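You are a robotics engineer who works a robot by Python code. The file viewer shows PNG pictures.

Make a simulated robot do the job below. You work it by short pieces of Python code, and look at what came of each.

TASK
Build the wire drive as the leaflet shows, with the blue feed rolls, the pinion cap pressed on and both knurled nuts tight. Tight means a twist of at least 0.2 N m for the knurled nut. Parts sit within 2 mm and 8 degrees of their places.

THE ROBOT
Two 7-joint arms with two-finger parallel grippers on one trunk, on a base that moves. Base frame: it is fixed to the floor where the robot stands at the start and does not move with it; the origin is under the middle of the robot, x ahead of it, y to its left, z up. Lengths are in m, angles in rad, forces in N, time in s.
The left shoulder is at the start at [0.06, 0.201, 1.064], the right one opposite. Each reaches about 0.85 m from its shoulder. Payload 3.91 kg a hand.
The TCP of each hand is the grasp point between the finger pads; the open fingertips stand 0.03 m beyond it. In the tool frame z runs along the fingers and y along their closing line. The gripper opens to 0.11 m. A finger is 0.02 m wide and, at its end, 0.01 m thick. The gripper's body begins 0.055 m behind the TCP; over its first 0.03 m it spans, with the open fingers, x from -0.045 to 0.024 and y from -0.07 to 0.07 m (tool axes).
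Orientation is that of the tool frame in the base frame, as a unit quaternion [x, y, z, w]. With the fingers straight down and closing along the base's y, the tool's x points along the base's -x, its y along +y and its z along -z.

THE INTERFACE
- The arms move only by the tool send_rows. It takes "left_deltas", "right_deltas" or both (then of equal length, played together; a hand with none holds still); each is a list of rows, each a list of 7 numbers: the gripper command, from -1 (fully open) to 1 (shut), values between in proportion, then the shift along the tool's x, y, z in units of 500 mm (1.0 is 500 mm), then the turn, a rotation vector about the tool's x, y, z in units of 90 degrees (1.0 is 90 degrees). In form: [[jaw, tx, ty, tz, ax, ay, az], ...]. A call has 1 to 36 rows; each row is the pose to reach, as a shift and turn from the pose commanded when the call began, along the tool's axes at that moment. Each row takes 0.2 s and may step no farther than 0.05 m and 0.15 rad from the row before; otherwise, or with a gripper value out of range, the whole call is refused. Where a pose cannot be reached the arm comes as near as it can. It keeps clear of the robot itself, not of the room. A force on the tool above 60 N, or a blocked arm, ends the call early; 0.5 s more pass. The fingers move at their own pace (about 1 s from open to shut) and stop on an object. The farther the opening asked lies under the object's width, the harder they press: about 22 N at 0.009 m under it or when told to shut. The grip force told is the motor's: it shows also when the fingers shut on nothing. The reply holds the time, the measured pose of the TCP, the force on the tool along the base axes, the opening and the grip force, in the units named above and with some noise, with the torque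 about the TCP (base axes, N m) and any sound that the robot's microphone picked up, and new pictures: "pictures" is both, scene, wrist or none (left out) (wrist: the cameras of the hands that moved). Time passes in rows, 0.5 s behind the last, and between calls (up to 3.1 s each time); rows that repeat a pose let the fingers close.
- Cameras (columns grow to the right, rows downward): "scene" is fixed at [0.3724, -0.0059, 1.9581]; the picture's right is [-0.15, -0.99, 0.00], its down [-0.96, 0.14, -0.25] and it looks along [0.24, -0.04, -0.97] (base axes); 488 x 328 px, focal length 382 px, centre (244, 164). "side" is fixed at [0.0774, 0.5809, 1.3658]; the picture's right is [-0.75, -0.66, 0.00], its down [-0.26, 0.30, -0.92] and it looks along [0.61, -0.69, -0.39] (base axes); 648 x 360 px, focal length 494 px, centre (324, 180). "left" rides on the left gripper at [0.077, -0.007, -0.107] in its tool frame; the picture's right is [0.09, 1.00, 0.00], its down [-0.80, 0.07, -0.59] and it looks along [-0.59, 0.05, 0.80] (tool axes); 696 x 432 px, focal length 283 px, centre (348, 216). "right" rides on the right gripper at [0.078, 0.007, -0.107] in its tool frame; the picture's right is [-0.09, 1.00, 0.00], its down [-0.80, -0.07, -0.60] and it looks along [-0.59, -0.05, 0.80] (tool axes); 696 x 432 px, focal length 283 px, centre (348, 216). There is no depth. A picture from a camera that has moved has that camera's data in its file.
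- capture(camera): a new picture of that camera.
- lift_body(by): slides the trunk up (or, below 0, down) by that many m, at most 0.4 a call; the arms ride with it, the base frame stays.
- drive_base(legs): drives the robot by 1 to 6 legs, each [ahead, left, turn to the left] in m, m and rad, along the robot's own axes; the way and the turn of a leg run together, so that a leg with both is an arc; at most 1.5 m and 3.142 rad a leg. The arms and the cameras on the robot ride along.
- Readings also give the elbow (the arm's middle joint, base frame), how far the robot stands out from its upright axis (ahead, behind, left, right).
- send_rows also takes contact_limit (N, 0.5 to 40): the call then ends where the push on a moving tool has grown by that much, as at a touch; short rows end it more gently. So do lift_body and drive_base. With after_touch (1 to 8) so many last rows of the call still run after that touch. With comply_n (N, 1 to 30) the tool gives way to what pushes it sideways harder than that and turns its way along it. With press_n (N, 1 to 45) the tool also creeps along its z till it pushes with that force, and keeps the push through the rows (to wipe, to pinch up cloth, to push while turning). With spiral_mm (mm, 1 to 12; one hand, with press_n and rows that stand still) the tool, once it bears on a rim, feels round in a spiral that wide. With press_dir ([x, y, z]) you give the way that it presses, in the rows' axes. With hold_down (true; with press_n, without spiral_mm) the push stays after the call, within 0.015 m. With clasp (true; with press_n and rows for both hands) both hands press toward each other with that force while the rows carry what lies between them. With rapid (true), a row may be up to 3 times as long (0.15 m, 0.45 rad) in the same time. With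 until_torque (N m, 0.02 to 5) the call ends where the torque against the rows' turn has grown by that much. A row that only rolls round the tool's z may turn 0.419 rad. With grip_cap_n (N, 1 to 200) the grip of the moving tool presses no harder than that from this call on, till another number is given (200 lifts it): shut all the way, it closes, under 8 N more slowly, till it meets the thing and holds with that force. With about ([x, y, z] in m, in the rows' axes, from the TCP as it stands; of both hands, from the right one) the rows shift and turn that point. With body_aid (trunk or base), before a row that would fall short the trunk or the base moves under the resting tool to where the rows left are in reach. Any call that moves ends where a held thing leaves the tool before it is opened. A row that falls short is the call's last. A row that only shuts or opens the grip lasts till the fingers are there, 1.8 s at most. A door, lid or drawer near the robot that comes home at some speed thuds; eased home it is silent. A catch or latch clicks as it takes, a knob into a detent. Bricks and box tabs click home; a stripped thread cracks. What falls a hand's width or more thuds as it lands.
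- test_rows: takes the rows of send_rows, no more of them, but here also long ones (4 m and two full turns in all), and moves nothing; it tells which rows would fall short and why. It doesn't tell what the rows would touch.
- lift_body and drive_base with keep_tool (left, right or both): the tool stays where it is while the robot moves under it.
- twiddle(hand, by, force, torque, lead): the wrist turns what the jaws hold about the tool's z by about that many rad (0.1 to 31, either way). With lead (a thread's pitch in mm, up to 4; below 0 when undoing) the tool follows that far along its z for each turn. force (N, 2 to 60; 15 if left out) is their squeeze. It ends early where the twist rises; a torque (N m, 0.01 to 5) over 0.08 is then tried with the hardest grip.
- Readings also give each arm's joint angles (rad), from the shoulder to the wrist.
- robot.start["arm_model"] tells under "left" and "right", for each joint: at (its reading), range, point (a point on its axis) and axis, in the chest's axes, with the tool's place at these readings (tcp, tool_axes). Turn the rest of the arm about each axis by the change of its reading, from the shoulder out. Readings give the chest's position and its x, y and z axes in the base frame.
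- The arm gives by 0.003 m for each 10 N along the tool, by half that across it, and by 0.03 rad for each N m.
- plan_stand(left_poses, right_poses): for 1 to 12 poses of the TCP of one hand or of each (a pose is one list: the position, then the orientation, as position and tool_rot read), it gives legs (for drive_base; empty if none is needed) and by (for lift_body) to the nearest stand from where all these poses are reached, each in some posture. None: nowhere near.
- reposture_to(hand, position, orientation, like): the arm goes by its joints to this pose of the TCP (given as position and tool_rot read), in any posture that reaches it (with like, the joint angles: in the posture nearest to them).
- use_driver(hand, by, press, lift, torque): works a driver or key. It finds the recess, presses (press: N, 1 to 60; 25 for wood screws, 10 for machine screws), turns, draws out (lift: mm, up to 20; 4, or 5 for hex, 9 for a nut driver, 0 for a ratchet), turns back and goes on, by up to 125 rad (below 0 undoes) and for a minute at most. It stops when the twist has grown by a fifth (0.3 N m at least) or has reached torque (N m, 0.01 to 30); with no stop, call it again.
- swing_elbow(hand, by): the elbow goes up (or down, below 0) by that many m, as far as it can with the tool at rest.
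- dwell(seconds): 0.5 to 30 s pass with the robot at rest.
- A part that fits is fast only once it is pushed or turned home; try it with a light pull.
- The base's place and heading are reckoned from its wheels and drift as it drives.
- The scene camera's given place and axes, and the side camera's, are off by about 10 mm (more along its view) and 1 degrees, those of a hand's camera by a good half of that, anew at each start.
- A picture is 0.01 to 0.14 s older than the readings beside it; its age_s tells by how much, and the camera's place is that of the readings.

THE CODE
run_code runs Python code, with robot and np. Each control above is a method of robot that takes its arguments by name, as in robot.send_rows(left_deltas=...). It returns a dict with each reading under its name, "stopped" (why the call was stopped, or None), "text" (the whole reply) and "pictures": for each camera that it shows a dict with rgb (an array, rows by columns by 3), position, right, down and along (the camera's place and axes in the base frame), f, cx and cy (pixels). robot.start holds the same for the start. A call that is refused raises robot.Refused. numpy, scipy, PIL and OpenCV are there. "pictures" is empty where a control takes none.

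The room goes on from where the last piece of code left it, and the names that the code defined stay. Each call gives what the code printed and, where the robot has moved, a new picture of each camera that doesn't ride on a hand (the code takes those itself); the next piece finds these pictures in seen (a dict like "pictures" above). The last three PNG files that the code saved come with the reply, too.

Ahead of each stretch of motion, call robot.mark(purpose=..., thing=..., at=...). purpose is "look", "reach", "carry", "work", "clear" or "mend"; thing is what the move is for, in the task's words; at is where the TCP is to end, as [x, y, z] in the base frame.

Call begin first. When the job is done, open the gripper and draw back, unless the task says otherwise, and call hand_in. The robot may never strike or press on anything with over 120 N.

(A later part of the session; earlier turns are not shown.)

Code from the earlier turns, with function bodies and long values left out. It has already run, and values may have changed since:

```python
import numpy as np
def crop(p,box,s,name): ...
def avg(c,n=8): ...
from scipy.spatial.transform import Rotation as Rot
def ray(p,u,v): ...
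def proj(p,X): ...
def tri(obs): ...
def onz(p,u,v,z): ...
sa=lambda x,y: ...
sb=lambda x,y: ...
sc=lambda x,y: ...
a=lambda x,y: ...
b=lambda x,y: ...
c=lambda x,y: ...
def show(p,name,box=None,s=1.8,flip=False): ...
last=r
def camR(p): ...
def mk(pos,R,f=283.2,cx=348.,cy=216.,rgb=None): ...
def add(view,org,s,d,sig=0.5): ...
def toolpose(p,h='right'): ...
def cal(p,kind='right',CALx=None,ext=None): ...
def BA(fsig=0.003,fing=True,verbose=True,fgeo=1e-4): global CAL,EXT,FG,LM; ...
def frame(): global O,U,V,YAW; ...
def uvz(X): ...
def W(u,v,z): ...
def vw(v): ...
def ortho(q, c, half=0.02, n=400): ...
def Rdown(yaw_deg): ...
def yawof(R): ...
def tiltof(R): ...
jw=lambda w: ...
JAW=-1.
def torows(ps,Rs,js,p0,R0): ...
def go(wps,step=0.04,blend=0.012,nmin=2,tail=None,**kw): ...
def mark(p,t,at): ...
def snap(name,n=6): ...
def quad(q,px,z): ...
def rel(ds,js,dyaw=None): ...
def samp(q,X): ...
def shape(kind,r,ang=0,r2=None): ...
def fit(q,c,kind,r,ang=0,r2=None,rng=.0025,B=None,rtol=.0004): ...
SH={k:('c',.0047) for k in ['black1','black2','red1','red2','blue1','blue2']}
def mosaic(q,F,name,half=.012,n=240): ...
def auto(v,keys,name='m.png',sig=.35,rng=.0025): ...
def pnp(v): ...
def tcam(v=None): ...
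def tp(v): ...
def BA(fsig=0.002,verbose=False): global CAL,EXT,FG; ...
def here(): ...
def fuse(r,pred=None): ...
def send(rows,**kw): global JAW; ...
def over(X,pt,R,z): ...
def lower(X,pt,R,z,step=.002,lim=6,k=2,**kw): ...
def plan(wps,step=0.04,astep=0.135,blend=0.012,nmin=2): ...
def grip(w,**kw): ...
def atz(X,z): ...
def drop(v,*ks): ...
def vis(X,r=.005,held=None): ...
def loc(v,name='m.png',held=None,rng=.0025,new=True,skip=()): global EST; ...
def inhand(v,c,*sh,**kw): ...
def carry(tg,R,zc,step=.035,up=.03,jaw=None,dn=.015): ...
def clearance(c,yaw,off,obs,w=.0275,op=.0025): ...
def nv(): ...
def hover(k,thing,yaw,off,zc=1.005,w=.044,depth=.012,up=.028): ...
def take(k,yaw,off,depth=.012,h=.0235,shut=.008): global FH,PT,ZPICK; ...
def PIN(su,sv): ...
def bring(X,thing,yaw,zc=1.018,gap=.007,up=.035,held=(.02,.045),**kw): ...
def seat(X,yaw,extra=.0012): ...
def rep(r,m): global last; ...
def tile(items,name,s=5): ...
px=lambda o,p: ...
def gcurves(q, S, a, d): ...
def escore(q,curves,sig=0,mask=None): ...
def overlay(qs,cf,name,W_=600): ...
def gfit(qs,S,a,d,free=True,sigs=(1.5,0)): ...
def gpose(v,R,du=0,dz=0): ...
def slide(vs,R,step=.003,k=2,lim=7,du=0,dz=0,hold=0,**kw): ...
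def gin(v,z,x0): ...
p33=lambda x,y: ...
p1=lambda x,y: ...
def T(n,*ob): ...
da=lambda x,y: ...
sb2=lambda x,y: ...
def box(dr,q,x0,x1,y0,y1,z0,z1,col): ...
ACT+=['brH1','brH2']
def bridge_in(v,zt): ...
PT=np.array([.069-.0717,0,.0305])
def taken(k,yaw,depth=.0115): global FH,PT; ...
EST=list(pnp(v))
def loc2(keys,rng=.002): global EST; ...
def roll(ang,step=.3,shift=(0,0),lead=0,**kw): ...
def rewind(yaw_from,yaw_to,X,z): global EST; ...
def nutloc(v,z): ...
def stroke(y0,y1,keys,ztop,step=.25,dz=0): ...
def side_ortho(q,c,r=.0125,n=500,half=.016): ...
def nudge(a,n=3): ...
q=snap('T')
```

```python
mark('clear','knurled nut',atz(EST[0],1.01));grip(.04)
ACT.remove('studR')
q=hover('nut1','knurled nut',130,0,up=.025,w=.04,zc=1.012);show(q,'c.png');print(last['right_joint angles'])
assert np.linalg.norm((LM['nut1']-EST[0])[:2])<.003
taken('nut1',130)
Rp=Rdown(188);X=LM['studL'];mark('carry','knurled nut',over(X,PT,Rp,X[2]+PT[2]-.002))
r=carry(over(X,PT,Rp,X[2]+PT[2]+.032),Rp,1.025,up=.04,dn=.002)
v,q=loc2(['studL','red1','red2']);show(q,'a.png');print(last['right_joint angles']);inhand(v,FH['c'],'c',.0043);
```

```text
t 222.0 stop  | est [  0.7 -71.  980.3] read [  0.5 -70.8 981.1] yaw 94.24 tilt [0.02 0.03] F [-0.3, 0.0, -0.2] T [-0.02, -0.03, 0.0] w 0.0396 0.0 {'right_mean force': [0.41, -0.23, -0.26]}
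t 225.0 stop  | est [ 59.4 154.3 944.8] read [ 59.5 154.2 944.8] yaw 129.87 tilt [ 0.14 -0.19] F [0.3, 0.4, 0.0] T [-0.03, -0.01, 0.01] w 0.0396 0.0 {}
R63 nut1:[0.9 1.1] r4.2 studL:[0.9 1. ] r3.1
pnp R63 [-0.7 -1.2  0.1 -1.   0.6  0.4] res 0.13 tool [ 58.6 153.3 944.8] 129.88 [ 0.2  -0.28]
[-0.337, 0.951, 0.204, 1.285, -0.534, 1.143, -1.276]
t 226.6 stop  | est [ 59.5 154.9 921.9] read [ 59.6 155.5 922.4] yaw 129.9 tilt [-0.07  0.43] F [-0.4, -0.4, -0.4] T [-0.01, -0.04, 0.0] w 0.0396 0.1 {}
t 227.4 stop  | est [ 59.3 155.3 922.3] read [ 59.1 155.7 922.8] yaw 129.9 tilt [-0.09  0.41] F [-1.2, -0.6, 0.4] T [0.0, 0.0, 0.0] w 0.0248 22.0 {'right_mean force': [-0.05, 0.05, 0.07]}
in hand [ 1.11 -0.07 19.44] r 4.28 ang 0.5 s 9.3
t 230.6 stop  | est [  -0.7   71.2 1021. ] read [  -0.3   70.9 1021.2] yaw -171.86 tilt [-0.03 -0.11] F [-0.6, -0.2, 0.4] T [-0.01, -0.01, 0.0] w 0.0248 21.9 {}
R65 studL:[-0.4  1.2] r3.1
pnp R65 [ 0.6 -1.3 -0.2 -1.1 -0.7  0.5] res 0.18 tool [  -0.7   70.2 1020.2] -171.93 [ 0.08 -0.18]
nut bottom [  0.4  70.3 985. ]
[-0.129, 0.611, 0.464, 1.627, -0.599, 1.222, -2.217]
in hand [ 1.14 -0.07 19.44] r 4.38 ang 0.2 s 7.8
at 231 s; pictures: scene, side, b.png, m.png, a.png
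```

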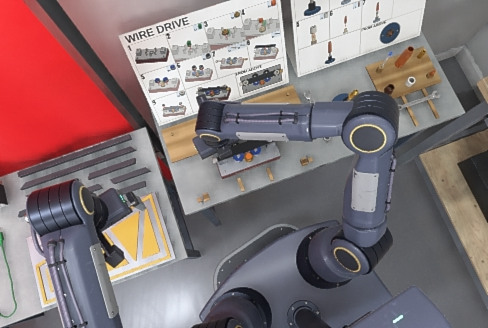

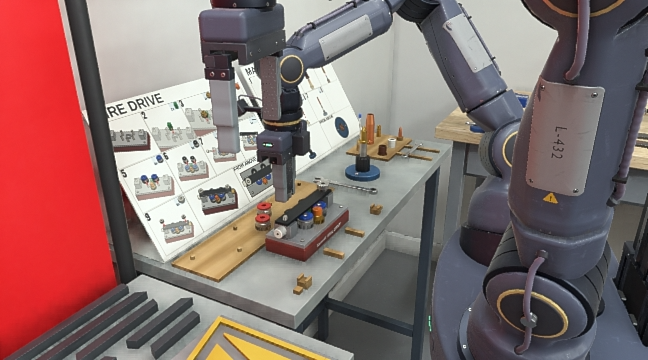

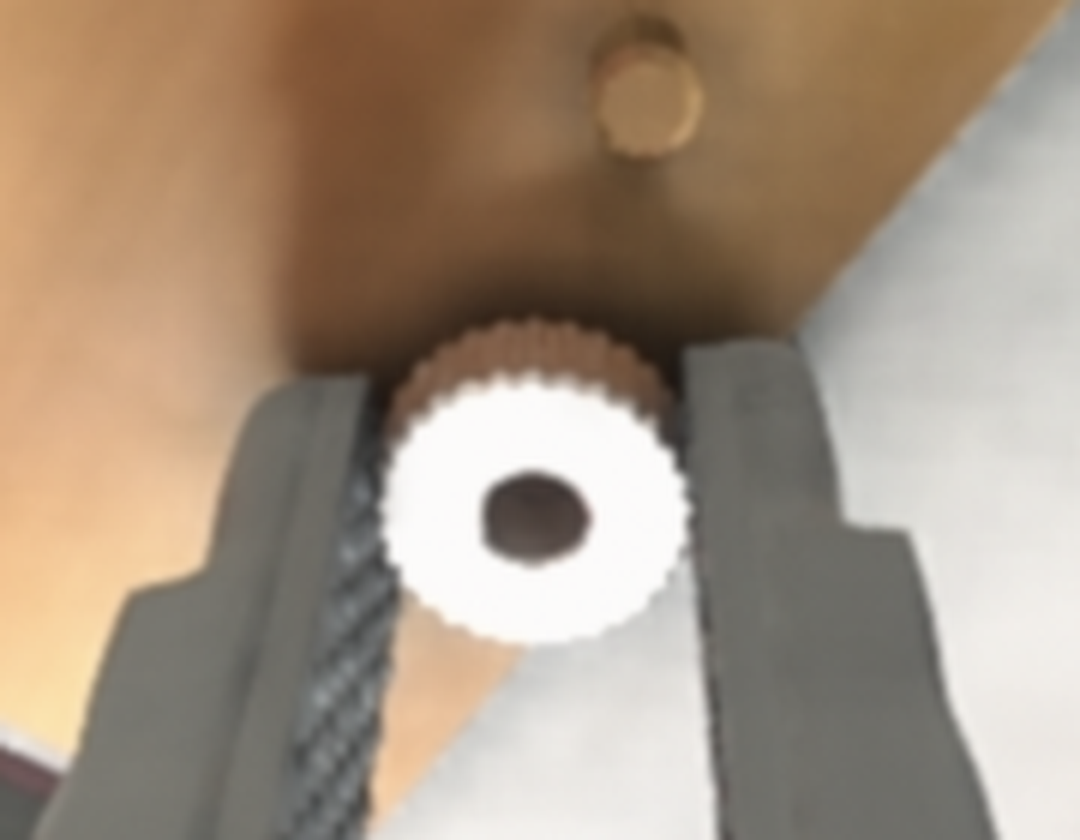

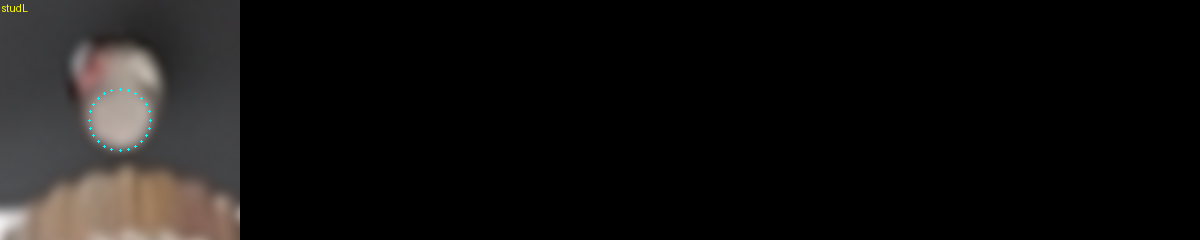

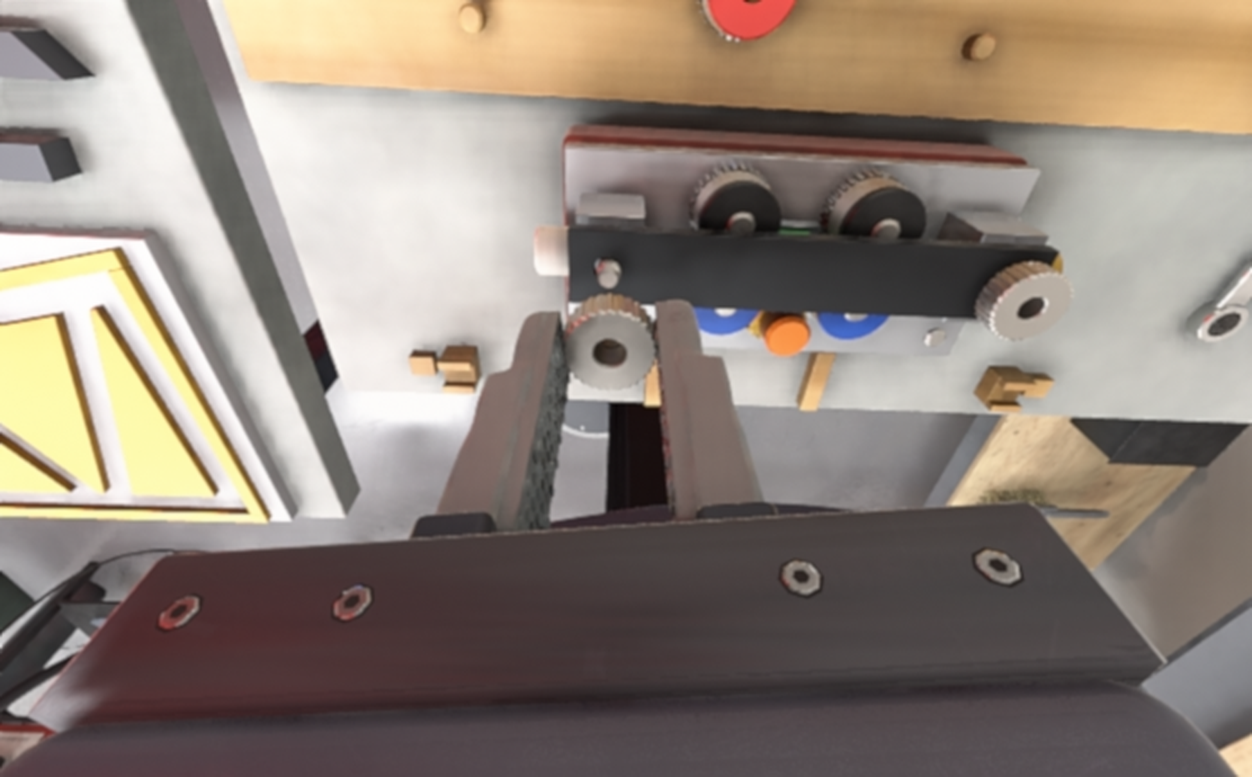

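```python
LM['nutR']=atz(LM['studR'],.9615);SH['nutR']=('c',.0043);auto(v,['nutR'],'m.png');add(v,(0,0),1.8,dict(Lob=(576,213),Lib=(646,218)),.6);EST=list(pnp(v));q=vw(v)
f=fit(q,LM['nutR'],*SH['nutR']);print(f['d']);print(uvz(EST[0]+EST[1]@PT)*1e3)
r=go([(over(X,PT,Rp,X[2]+PT[2]+.0045),Rp,JAW)],step=.011)
v,q=loc2(['nutR']);show(q,'a.png',(270,100,420,230),8);print([(proj(q,LM[k])-[270,100])*8 for k in ['Lob','Lib']])
```

```text
R65 nutR:[ 0.4 -0.9] r3.9
pnp R65 [-0.4 -1.6 -1.1 -0.5  0.4  1.9] res 1.28 tool [  -1.9   70.1 1019.3] -171.85 [ 0.02 -0.14]
[-0.1476 -0.0972]
[ -0.7557  70.2367 984.175 ]
t 231.6 stop  | est [ -0.4  73.  994. ] read [  0.4  74.5 994.6] yaw -171.93 tilt [-0.1  -0.14] F [0.4, 0.2, -0.8] T [0.0, -0.01, 0.03] w 0.0248 21.6 {}
R66 nutR:[-0.5 -1.2] r4.0
pnp R66 [ 0.6 -0.5  0.4 -0.8 -0.3  0.7] res 0.08 tool [  0.2  74.5 994.1] -171.95 [ 0.03 -0.23]
nut bottom [  1.3  74.6 959. ]
[array([439.2017, 305.1231]), array([782.4639, 324.4132])]
at 232 s; pictures: scene, side, m.png, a.png
```

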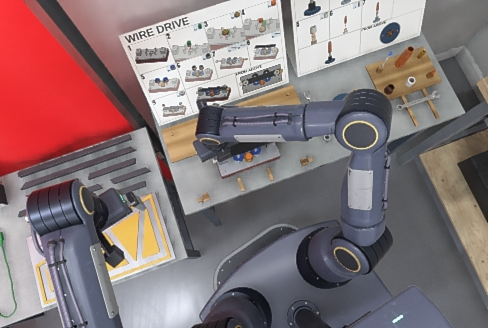

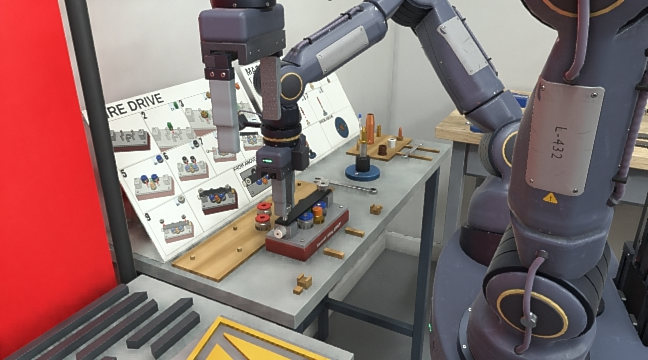

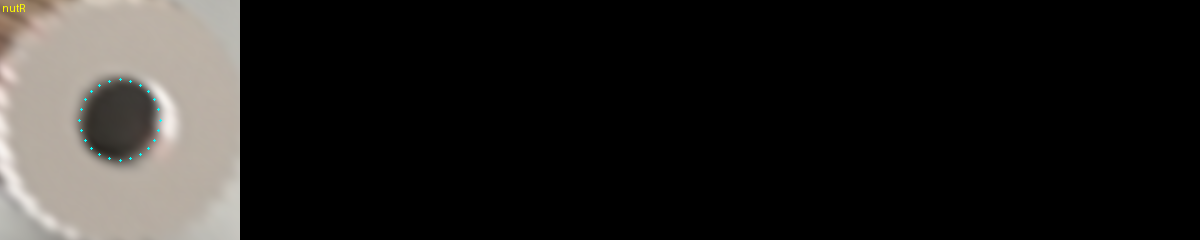

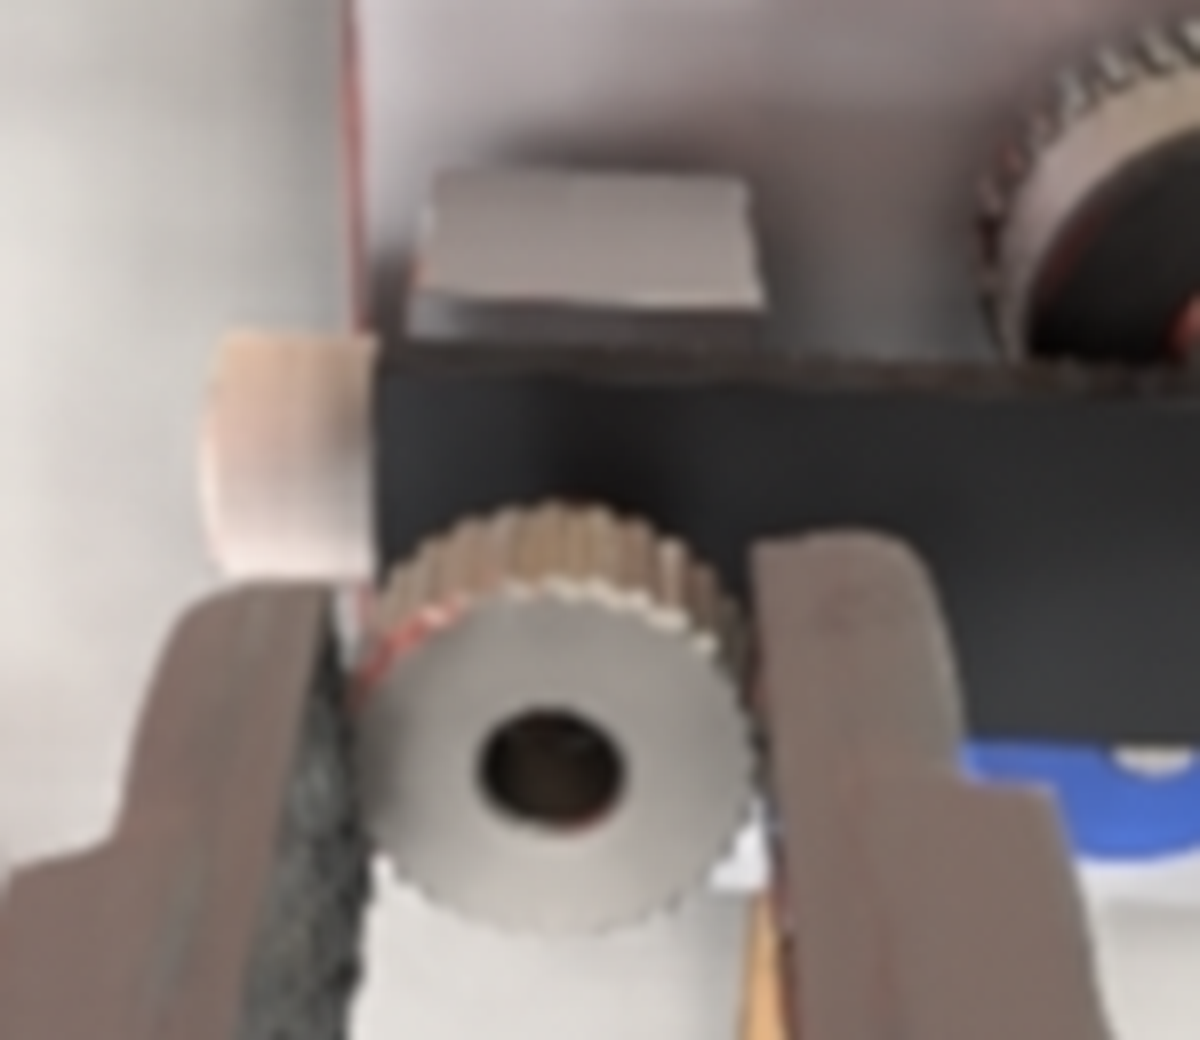

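```python
add(v,(270,100),8,dict(Lob=(416,293),Lib=(767,311)),.3)
LM['Lob']=W(.0177,.0837,.9411);LM['Lib']=W(.0177,.060,.9411);EST=list(pnp(v));print(uvz(EST[0]+EST[1]@PT)*1e3)
ref=(v,EST[0].copy())
r=lower(X,PT,Rp,.950+PT[2],step=.001,lim=4,k=2)
v,q=loc2(['nutR']);show(q,'a.png',(270,100,420,230),8);print([(proj(q,LM[k])-[270,100])*8 for k in ['Lob','Lib']]);show(avg('side'),'c.png',(250,170,340,250),12)
```

```text
pnp R66 [ 0.3 -1.9 -0.6 -0.8 -0.5  0.2] res 0.19 tool [ -0.4  73.3 993.1] -171.98 [ 0.04 -0.23]
[  0.7415  73.3577 957.9674]
t 234.0 stop stopped in row 8 (right hand): the force on the tool changed by as much as was asked; the  | est [ -1.3  72.4 988. ] read [ -1.3  72.4 988. ] yaw -171.95 tilt [-0.01  0.35] F [-2.4, 0.9, -0.6] T [0.02, 0.06, -0.02] w 0.0247 21.4 {}
R67 nutR:[-1.3 -1.5] r4.0
pnp R67 [ 1.6  0.2 -0.7  0.8 -1.1  1.1] res 0.17 tool [ -1.   72.8 987.2] -171.97 [0.04 0.39]
nut bottom [  0.2  73.2 952. ]
[array([411.7416, 317.9906]), array([773.6581, 336.2229])]
at 234 s; pictures: scene, side, m.png, a.png, c.png
```

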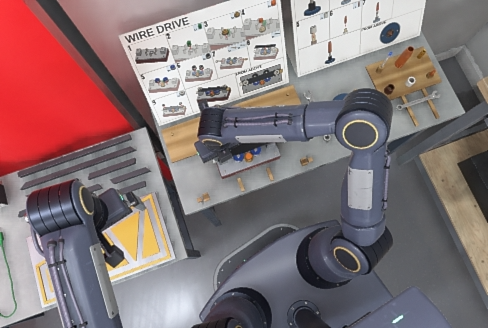

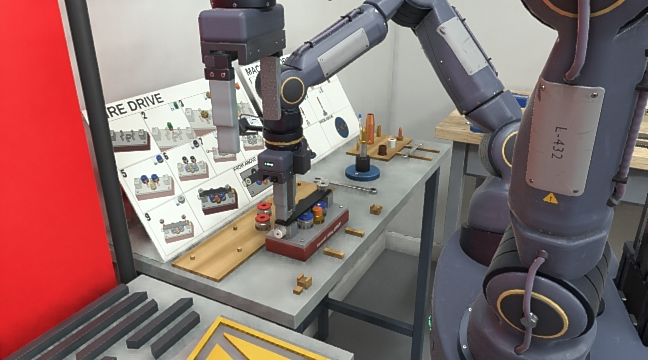

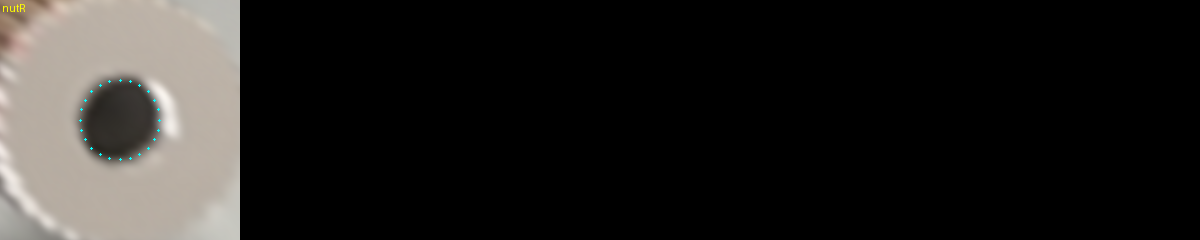

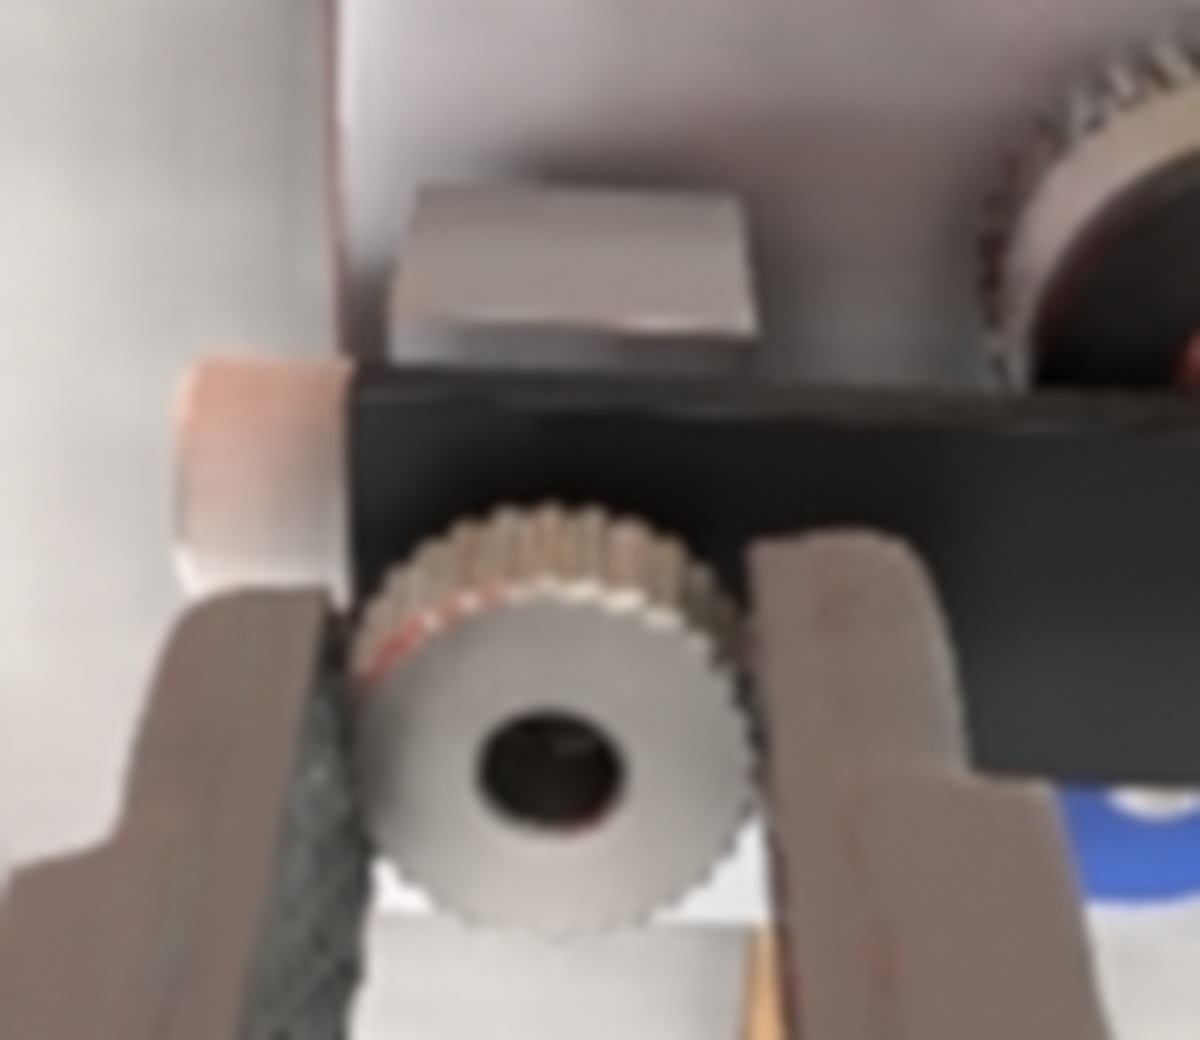

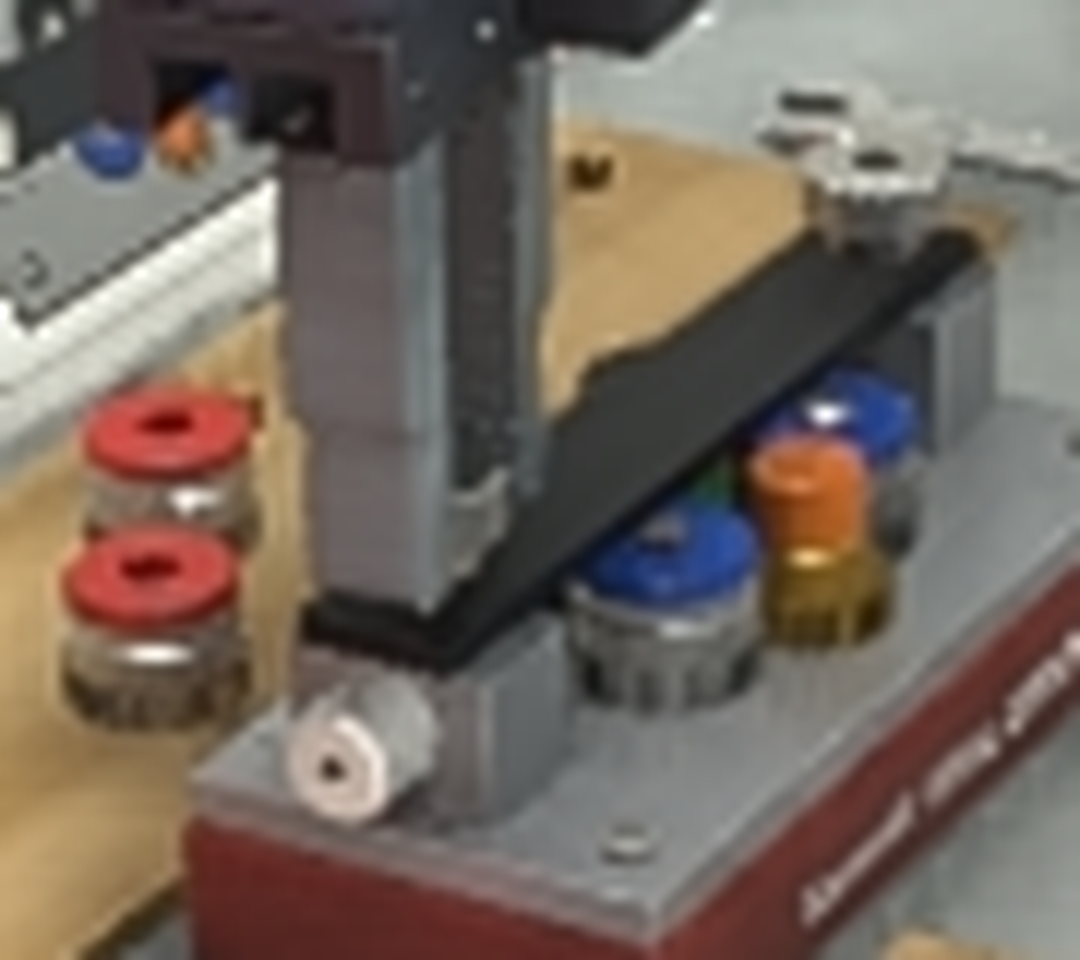

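```python
add(v,(270,100),8,dict(Lob=(393,316),Lib=(759,335)),.3);EST=list(pnp(v));print(uvz(EST[0]+EST[1]@PT)*1e3)
LM['nutR']=fit(vw(v),LM['nutR'],*SH['nutR'])['c']
def roll(ang,step=.3,shift=(0,0),lead=0,c=(0,0),**kw):
    n=int(np.ceil(abs(ang)/step))+2;k=np.arange(n);w=np.minimum(1,np.minimum((k+1)/3,(n-k)/3));a=np.cumsum(w)/w.sum()*ang
    s0=EST[1].T@(shift[0]*U+shift[1]*V)/1000;c=np.array([*c,0]);rows=[]
    for x in a:
        s=s0+c-Rot.from_euler('z',x).apply(c);rows.append([JAW,float(s[0]/.5),float(s[1]/.5),float(lead*x/(2*np.pi)/.5),0,0,float(x/(np.pi/2))])
    return send(rows,**kw)
mark('work','knurled nut',atz(X,.981))
r=roll(np.radians(302),shift=(-.3,.1),c=PT[:2],lead=.0015,press_n=2.5,until_torque=.15);print(r['right_joint angles'],r['stopped'])
q=snap('T');show(q,'a.png');show(avg('side'),'c.png',(250,170,340,250),12)
```

```text
pnp R67 [ 1.3 -0.8 -1.6  0.1 -1.2  0.8] res 0.19 tool [ -1.4  71.8 986.2] -171.98 [0.04 0.36]
[ -0.2834  72.218  951.1024]
t 238.3 stop  | est [ -0.6  71.5 985.6] read [ -0.6  71.5 985.6] yaw -114.0 tilt [0.   0.57] F [-1.2, 2.8, 1.8] T [0.04, 0.02, 0.03] w 0.0247 22.5 {}
[-0.953, 0.75, -0.77, 1.677, 0.204, 0.991, 2.417] None
at 238 s; pictures: scene, side, a.png, c.png
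```

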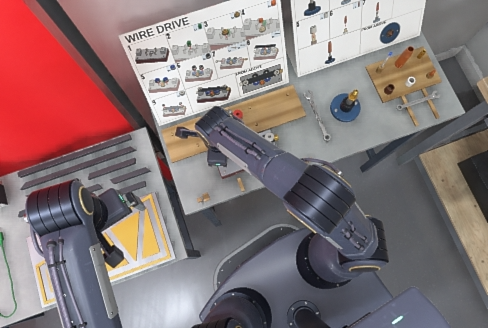

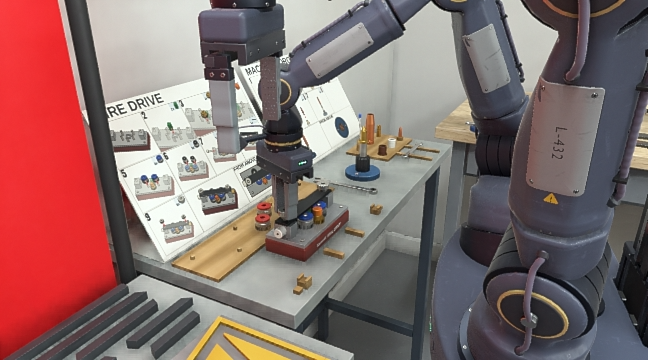

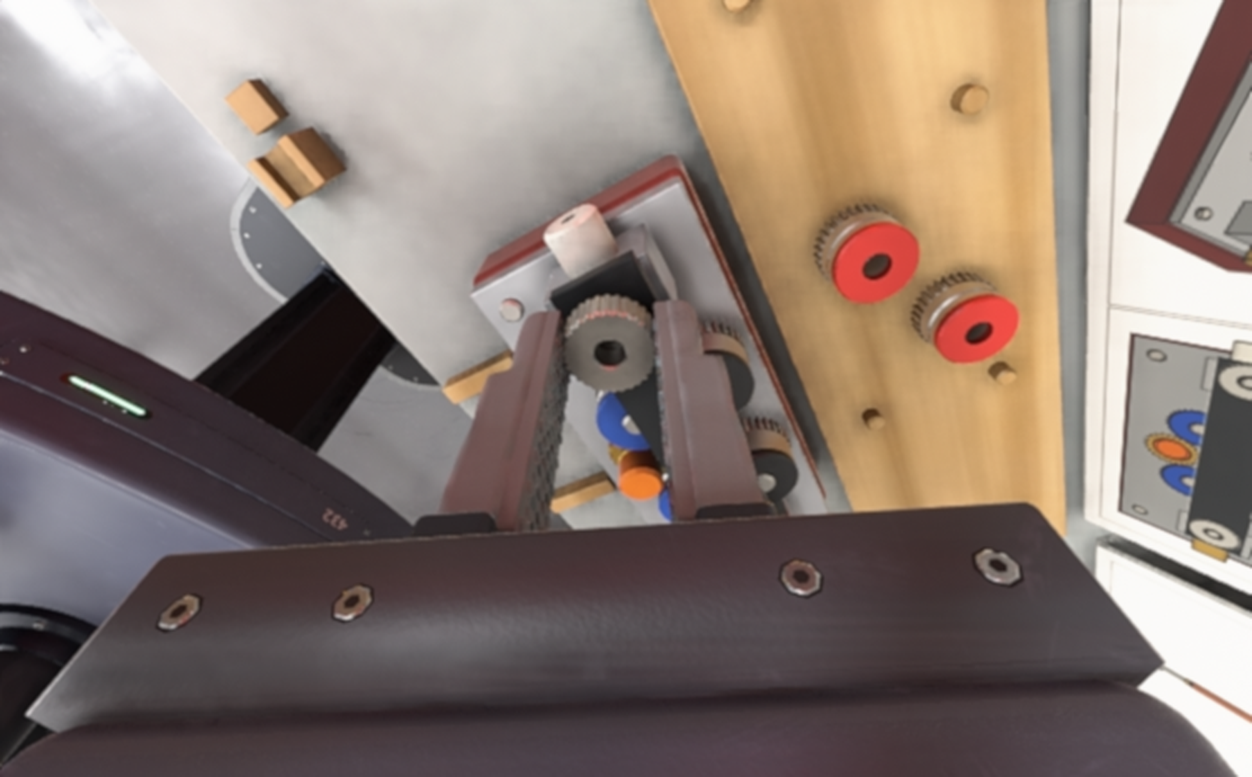

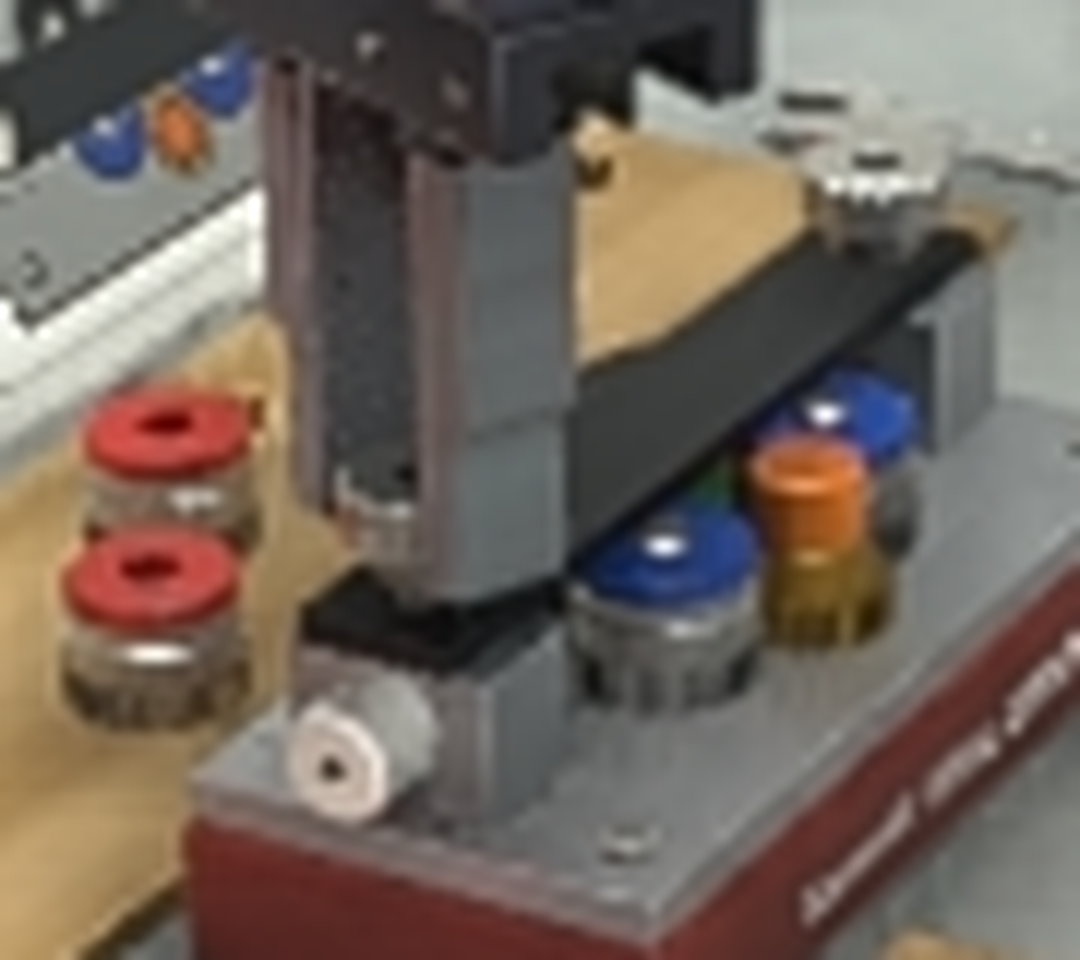

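```python
print(uvz(EST[0]), JAW)
print(LM.keys())
```

```text
[-0.0006  0.0715  0.9856] 0.9272727272727272
dict_keys(['bdFL', 'bdFR', 'black1', 'black2', 'blue1', 'blue2', 'brH1', 'brH2', 'cap', 'green', 'holeL', 'holeRi', 'nut1', 'nut2', 'pBL', 'pBR', 'pFL', 'pFR', 'pegA', 'pegB', 'pegC', 'pegD', 'pinion', 'red1', 'red2', 'ring', 'scrL', 'scrR', 'shaft', 'sock', 'studL', 'studR', 'tscr', 'wtip', 'Lib', 'Lif', 'Lob', 'Lof', 'Rib', 'Rif', 'Rob', 'Rof', 'blkL', 'blkR', 'nutR'])
at 238 s; pictures: none, as the robot has not moved
```

```python
mark('work','knurled nut',atz(X,.985))
r=stroke(188,-114,['nutR'],.9665,step=.25,dz=.0005)
```

```text
t 239.2 stop  | est [ -0.3  71.1 985. ] read [ -0.   70.7 984.3] yaw -114.23 tilt [-0.1   0.52] F [-0.2, -0.4, -0.4] T [0.0, -0.01, -0.02] w 0.0334 0.0 {'right_mean force': [-0.64, 0.78, 0.77]}
t 242.8 stop  | est [ -0.1  71.6 986.3] read [ -0.   71.6 986.4] yaw -171.76 tilt [-0.    0.28] F [0.2, 0.4, 0.2] T [-0.02, 0.0, 0.0] w 0.0334 0.0 {}
R68 nutR:[ 0.2 -1.1] r4.0
pnp R68 [-0.1  0.3 -0.4  0.6 -0.1 -0.1] res 0.04 tool [ -0.7  71.8 985.7] -171.77 [-0.    0.25]
nut bottom [  0.4  72.2 950.5]
nut top [  0.   73.3 967.2] in tool [ 1.  -1.3 18.5]
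[ 0.7398 -0.1082]
t 243.5 stop  | est [ -1.   72.  985.5] read [ -1.2  72.1 985.4] yaw -171.86 tilt [-0.1   0.33] F [-1.2, 1.5, -0.1] T [0.03, 0.03, 0.0] w 0.0248 22.1 {'right_mean force': [-0.52, 0.81, -0.07]}
t 248.7 stop  | est [ -0.2  71.9 984.8] read [ -0.2  71.9 984.8] yaw -113.99 tilt [-0.2   0.39] F [-2.0, -0.2, 1.8] T [0.04, 0.01, -0.01] w 0.0245 21.9 {}
[-0.935, 0.749, -0.745, 1.672, 0.185, 0.991, 2.433] None
at 249 s; pictures: scene, side, m.png, b.png, a.png
```

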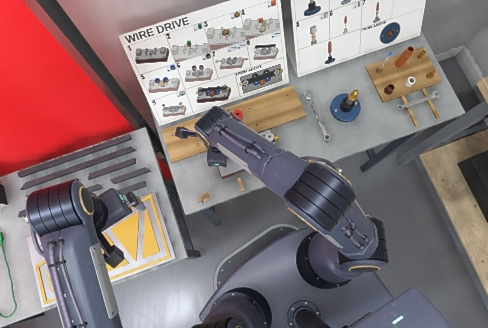

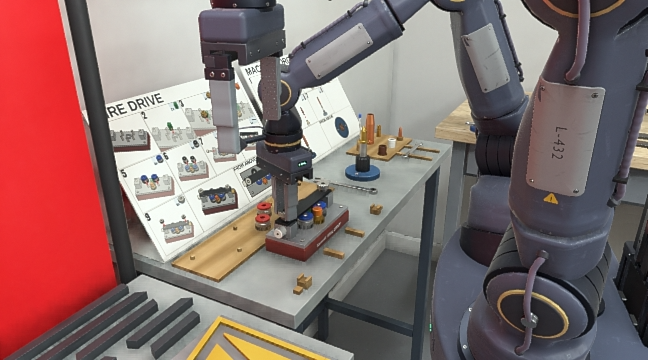

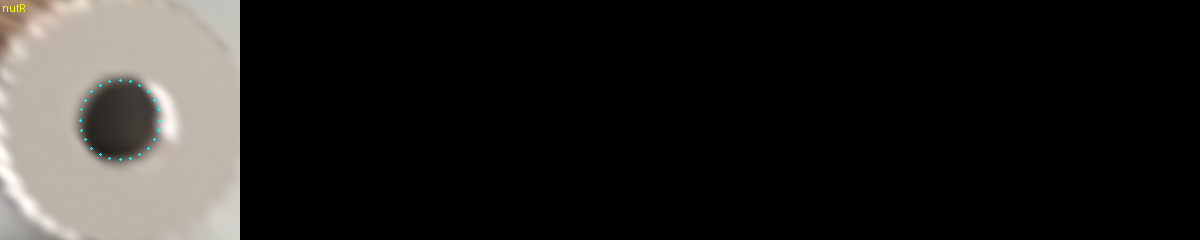

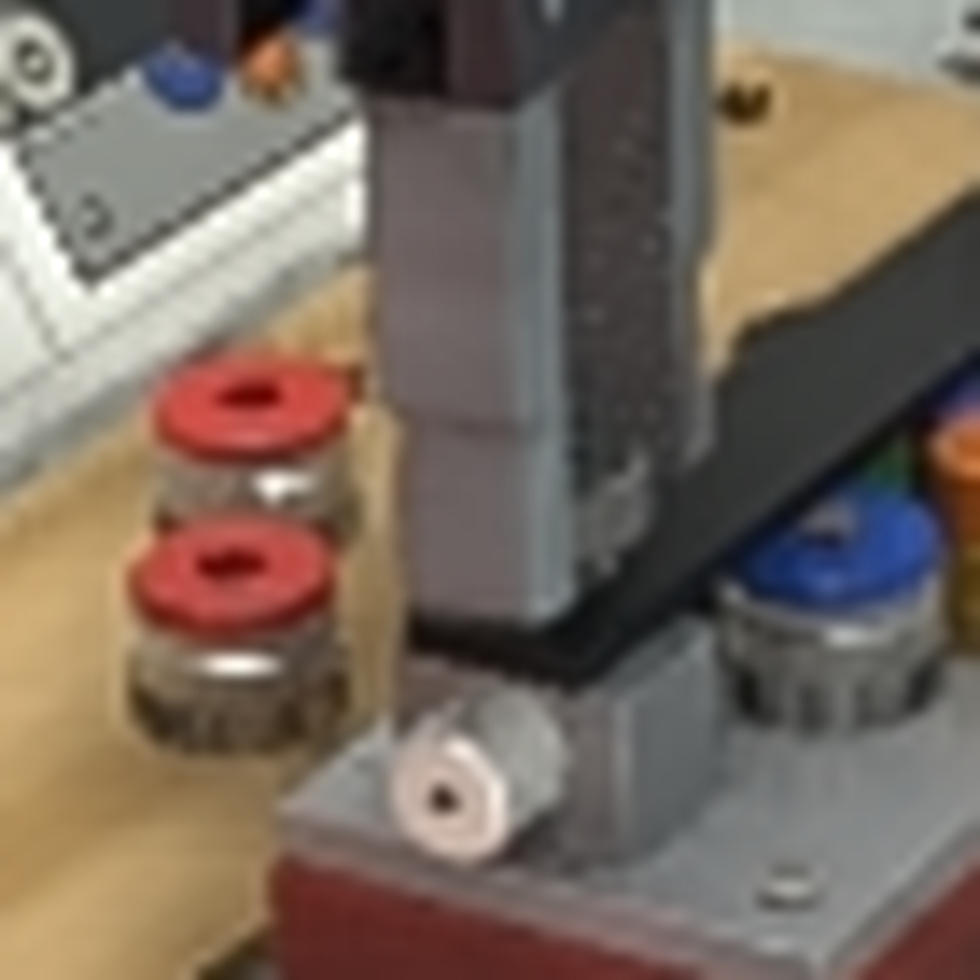

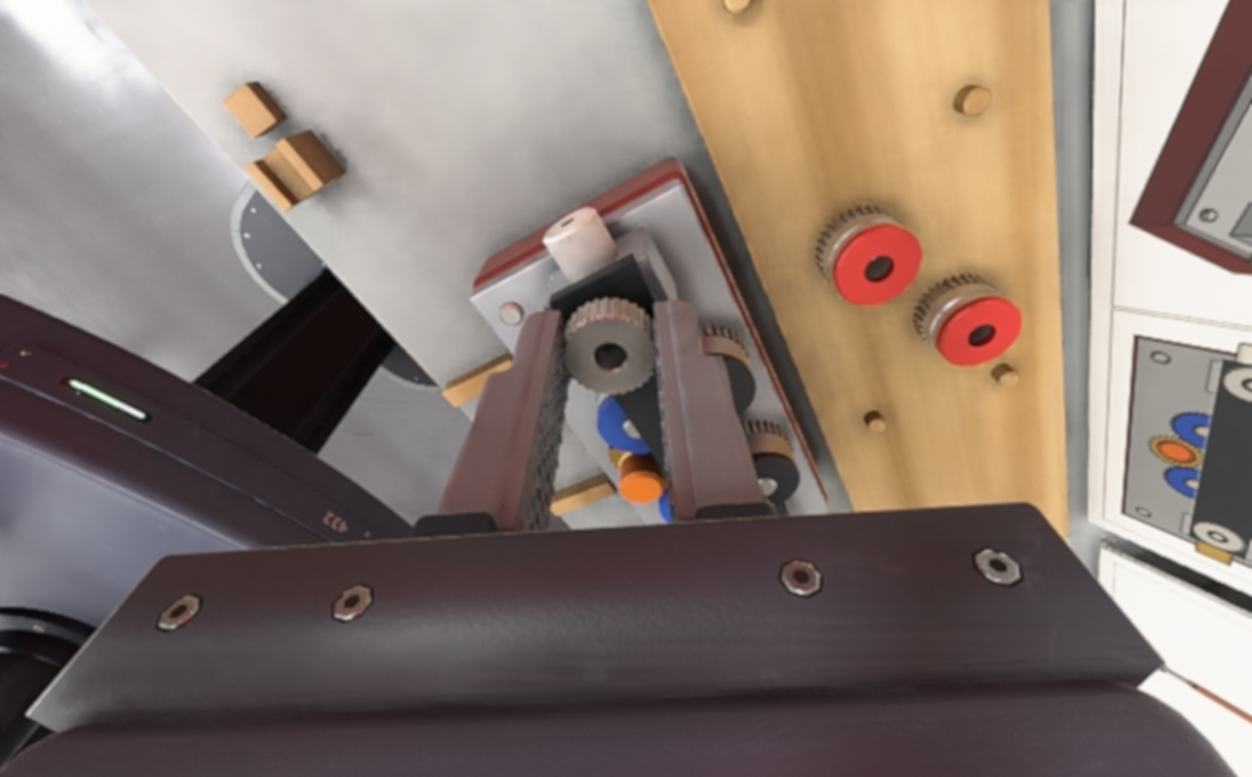

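```python
r=stroke(188,-114,['nutR'],.9655,step=.25,dz=.0003)
```

```text
t 249.4 stop  | est [ -0.1  71.5 984.3] read [  0.   71.1 983.8] yaw -114.05 tilt [-0.17  0.26] F [0.4, 0.3, 0.5] T [-0.02, 0.02, -0.02] w 0.0334 0.1 {'right_mean force': [-1.02, 0.21, 0.67]}
t 253.0 stop  | est [  0.6  71.7 984.9] read [  1.3  71.6 984.6] yaw -171.61 tilt [-0.17  0.27] F [-1.0, 0.1, 0.0] T [0.01, 0.03, 0.01] w 0.0334 0.0 {}
R69 nutR:[-0. -1.] r4.0
pnp R69 [ 0.2  0.2 -0.4  0.5 -0.3  0.2] res 0.06 tool [  0.2  72.  984.4] -171.67 [-0.09  0.34]
nut bottom [  1.2  72.5 949.2]
nut top [  0.   73.4 966.9] in tool [ 0.1 -1.3 17.5]
[-0.1809 -0.3425]
t 253.8 stop  | est [  0.3  72.3 985. ] read [  0.4  72.6 985.7] yaw -172.18 tilt [-0.18  0.57] F [-0.9, 2.3, 0.0] T [0.02, 0.03, -0.02] w 0.0246 21.7 {'right_mean force': [-0.76, 1.18, 0.11]}
t 259.0 stop  | est [ -0.5  72.3 983.2] read [ -0.5  72.3 983.2] yaw -113.93 tilt [0.05 0.52] F [0.5, 2.3, 2.7] T [0.06, 0.04, 0.03] w 0.0246 22.0 {}
[-0.927, 0.745, -0.731, 1.677, 0.176, 0.979, 2.44] None
at 259 s; pictures: scene, side, m.png, b.png, a.png
```

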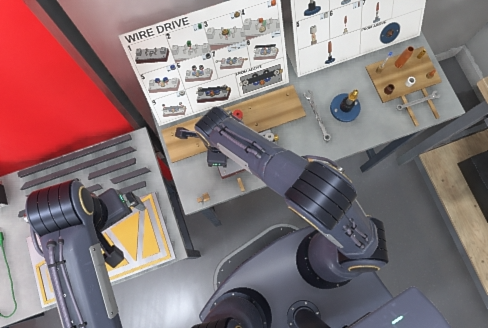

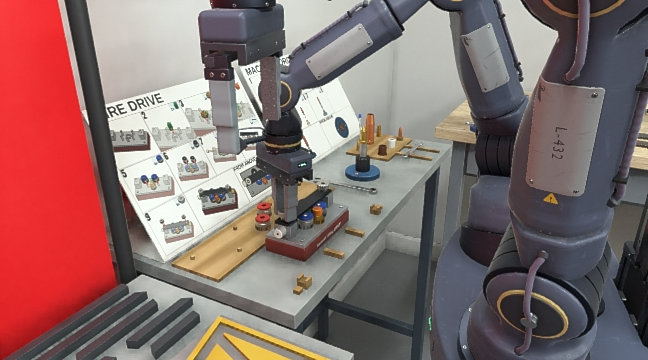

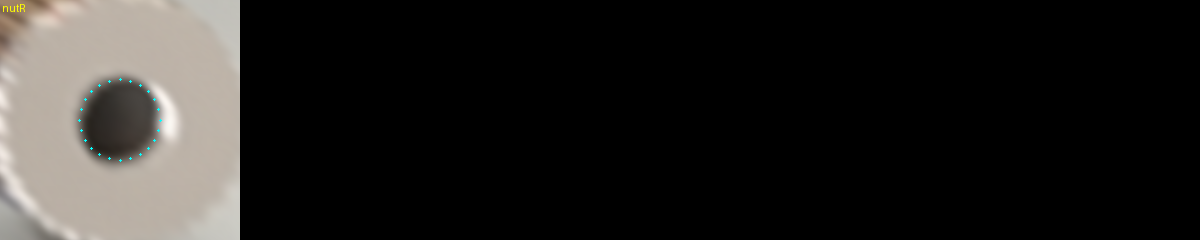

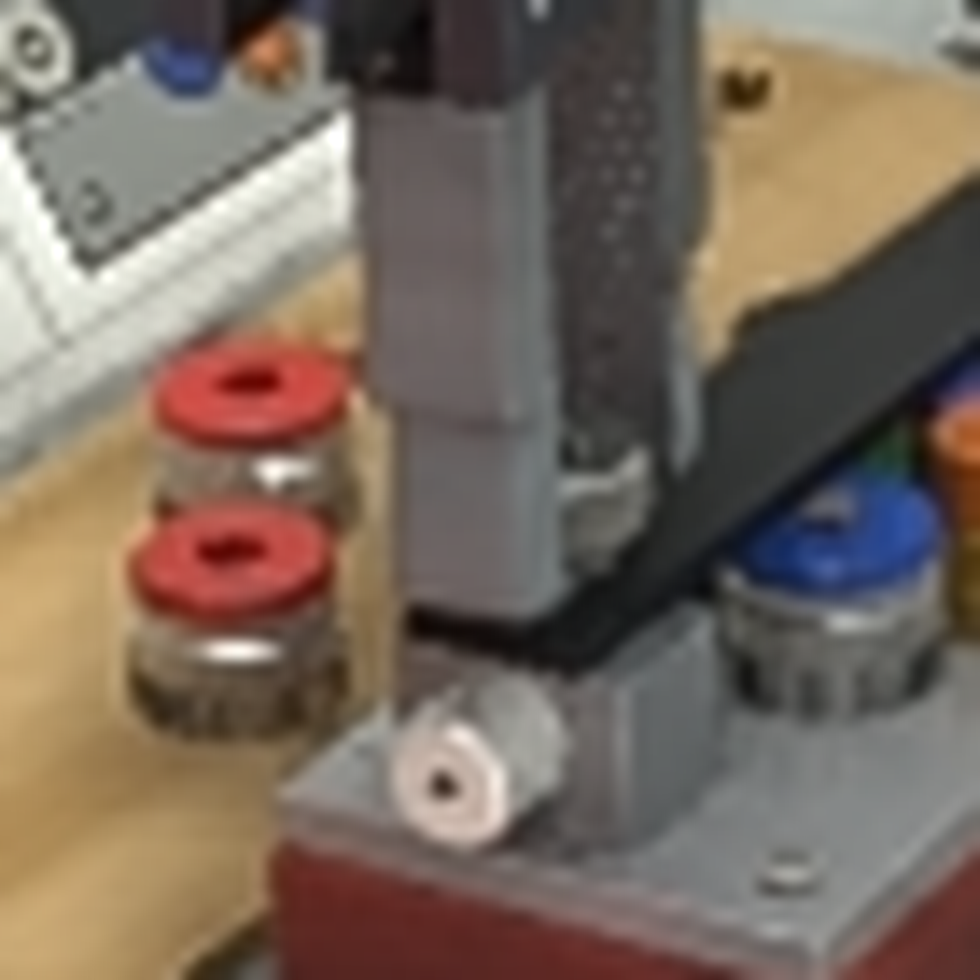

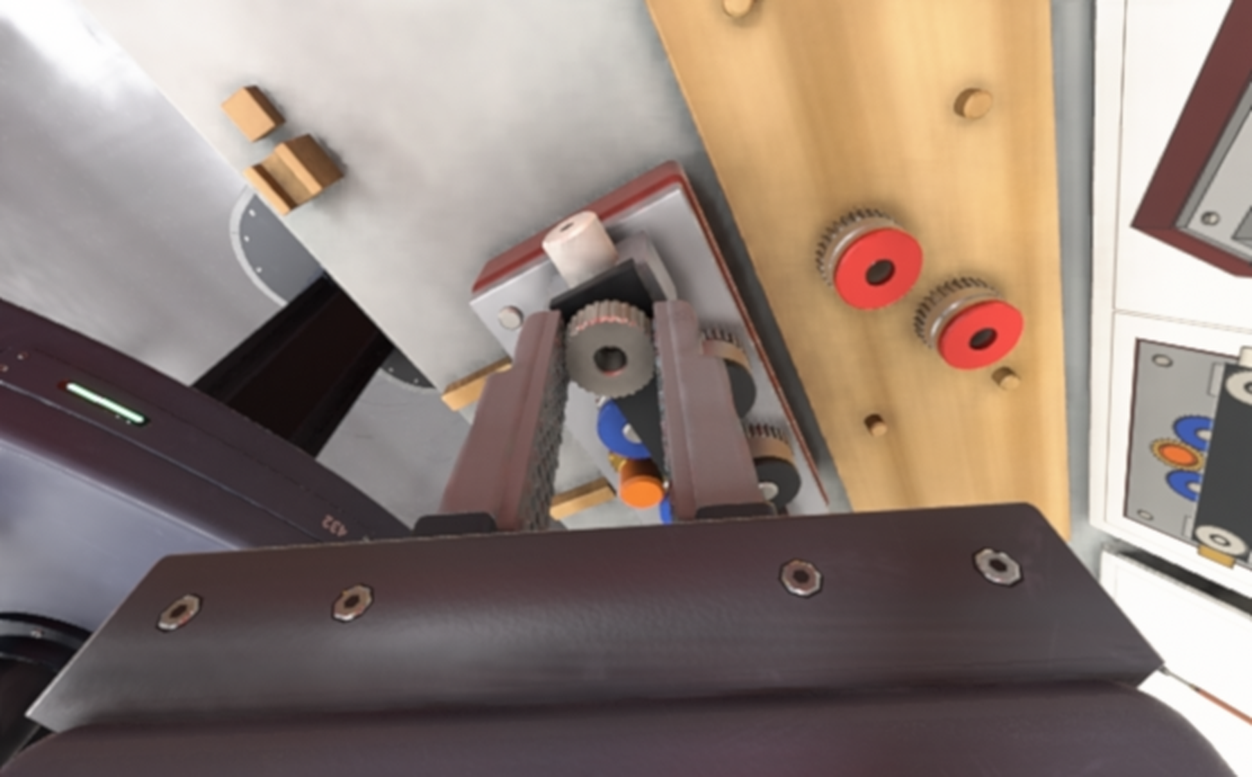

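```python
r=stroke(188,-114,['nutR'],.9650,step=.25,dz=.0005)
```

```text
t 259.7 stop  | est [ -0.2  72.  982.2] read [  0.1  71.7 981.1] yaw -114.12 tilt [-0.15  0.09] F [-0.1, -0.4, -0.1] T [0.04, 0.02, 0.0] w 0.0334 0.1 {'right_mean force': [-0.19, 0.92, 1.28]}
t 263.3 stop  | est [ -0.3  71.9 984. ] read [ -0.3  71.7 984.3] yaw -171.66 tilt [-0.28  0.14] F [-0.3, -0.2, -0.2] T [0.0, -0.02, 0.03] w 0.0334 0.0 {}
R70 nutR:[-0.8 -0.9] r4.0
pnp R70 [ 0.7  0.2 -0.6  0.7 -0.6  0.5] res 0.11 tool [  0.   72.1 983.6] -171.64 [-0.17  0.18]
nut bottom [  1.   72.5 948.4]
nut top [  0.   73.6 965.2] in tool [ 0.3 -1.4 18.4]
[-0.027  -0.4361]
t 264.3 stop  | est [ -0.   72.3 983.5] read [ -0.1  72.4 983.3] yaw -171.97 tilt [-0.23  0.53] F [-1.4, 2.6, 1.0] T [0.14, 0.03, 0.02] w 0.0245 21.4 {'right_mean force': [-0.57, 1.26, -0.09]}
t 269.6 stop  | est [ -0.3  72.  981.8] read [ -0.3  72.  981.8] yaw -114.09 tilt [-0.22  0.37] F [-1.0, 1.6, 0.7] T [0.11, -0.05, 0.03] w 0.0241 22.4 {}
[-0.922, 0.747, -0.723, 1.676, 0.171, 0.983, 2.447] None
at 270 s; pictures: scene, side, m.png, b.png, a.png
```

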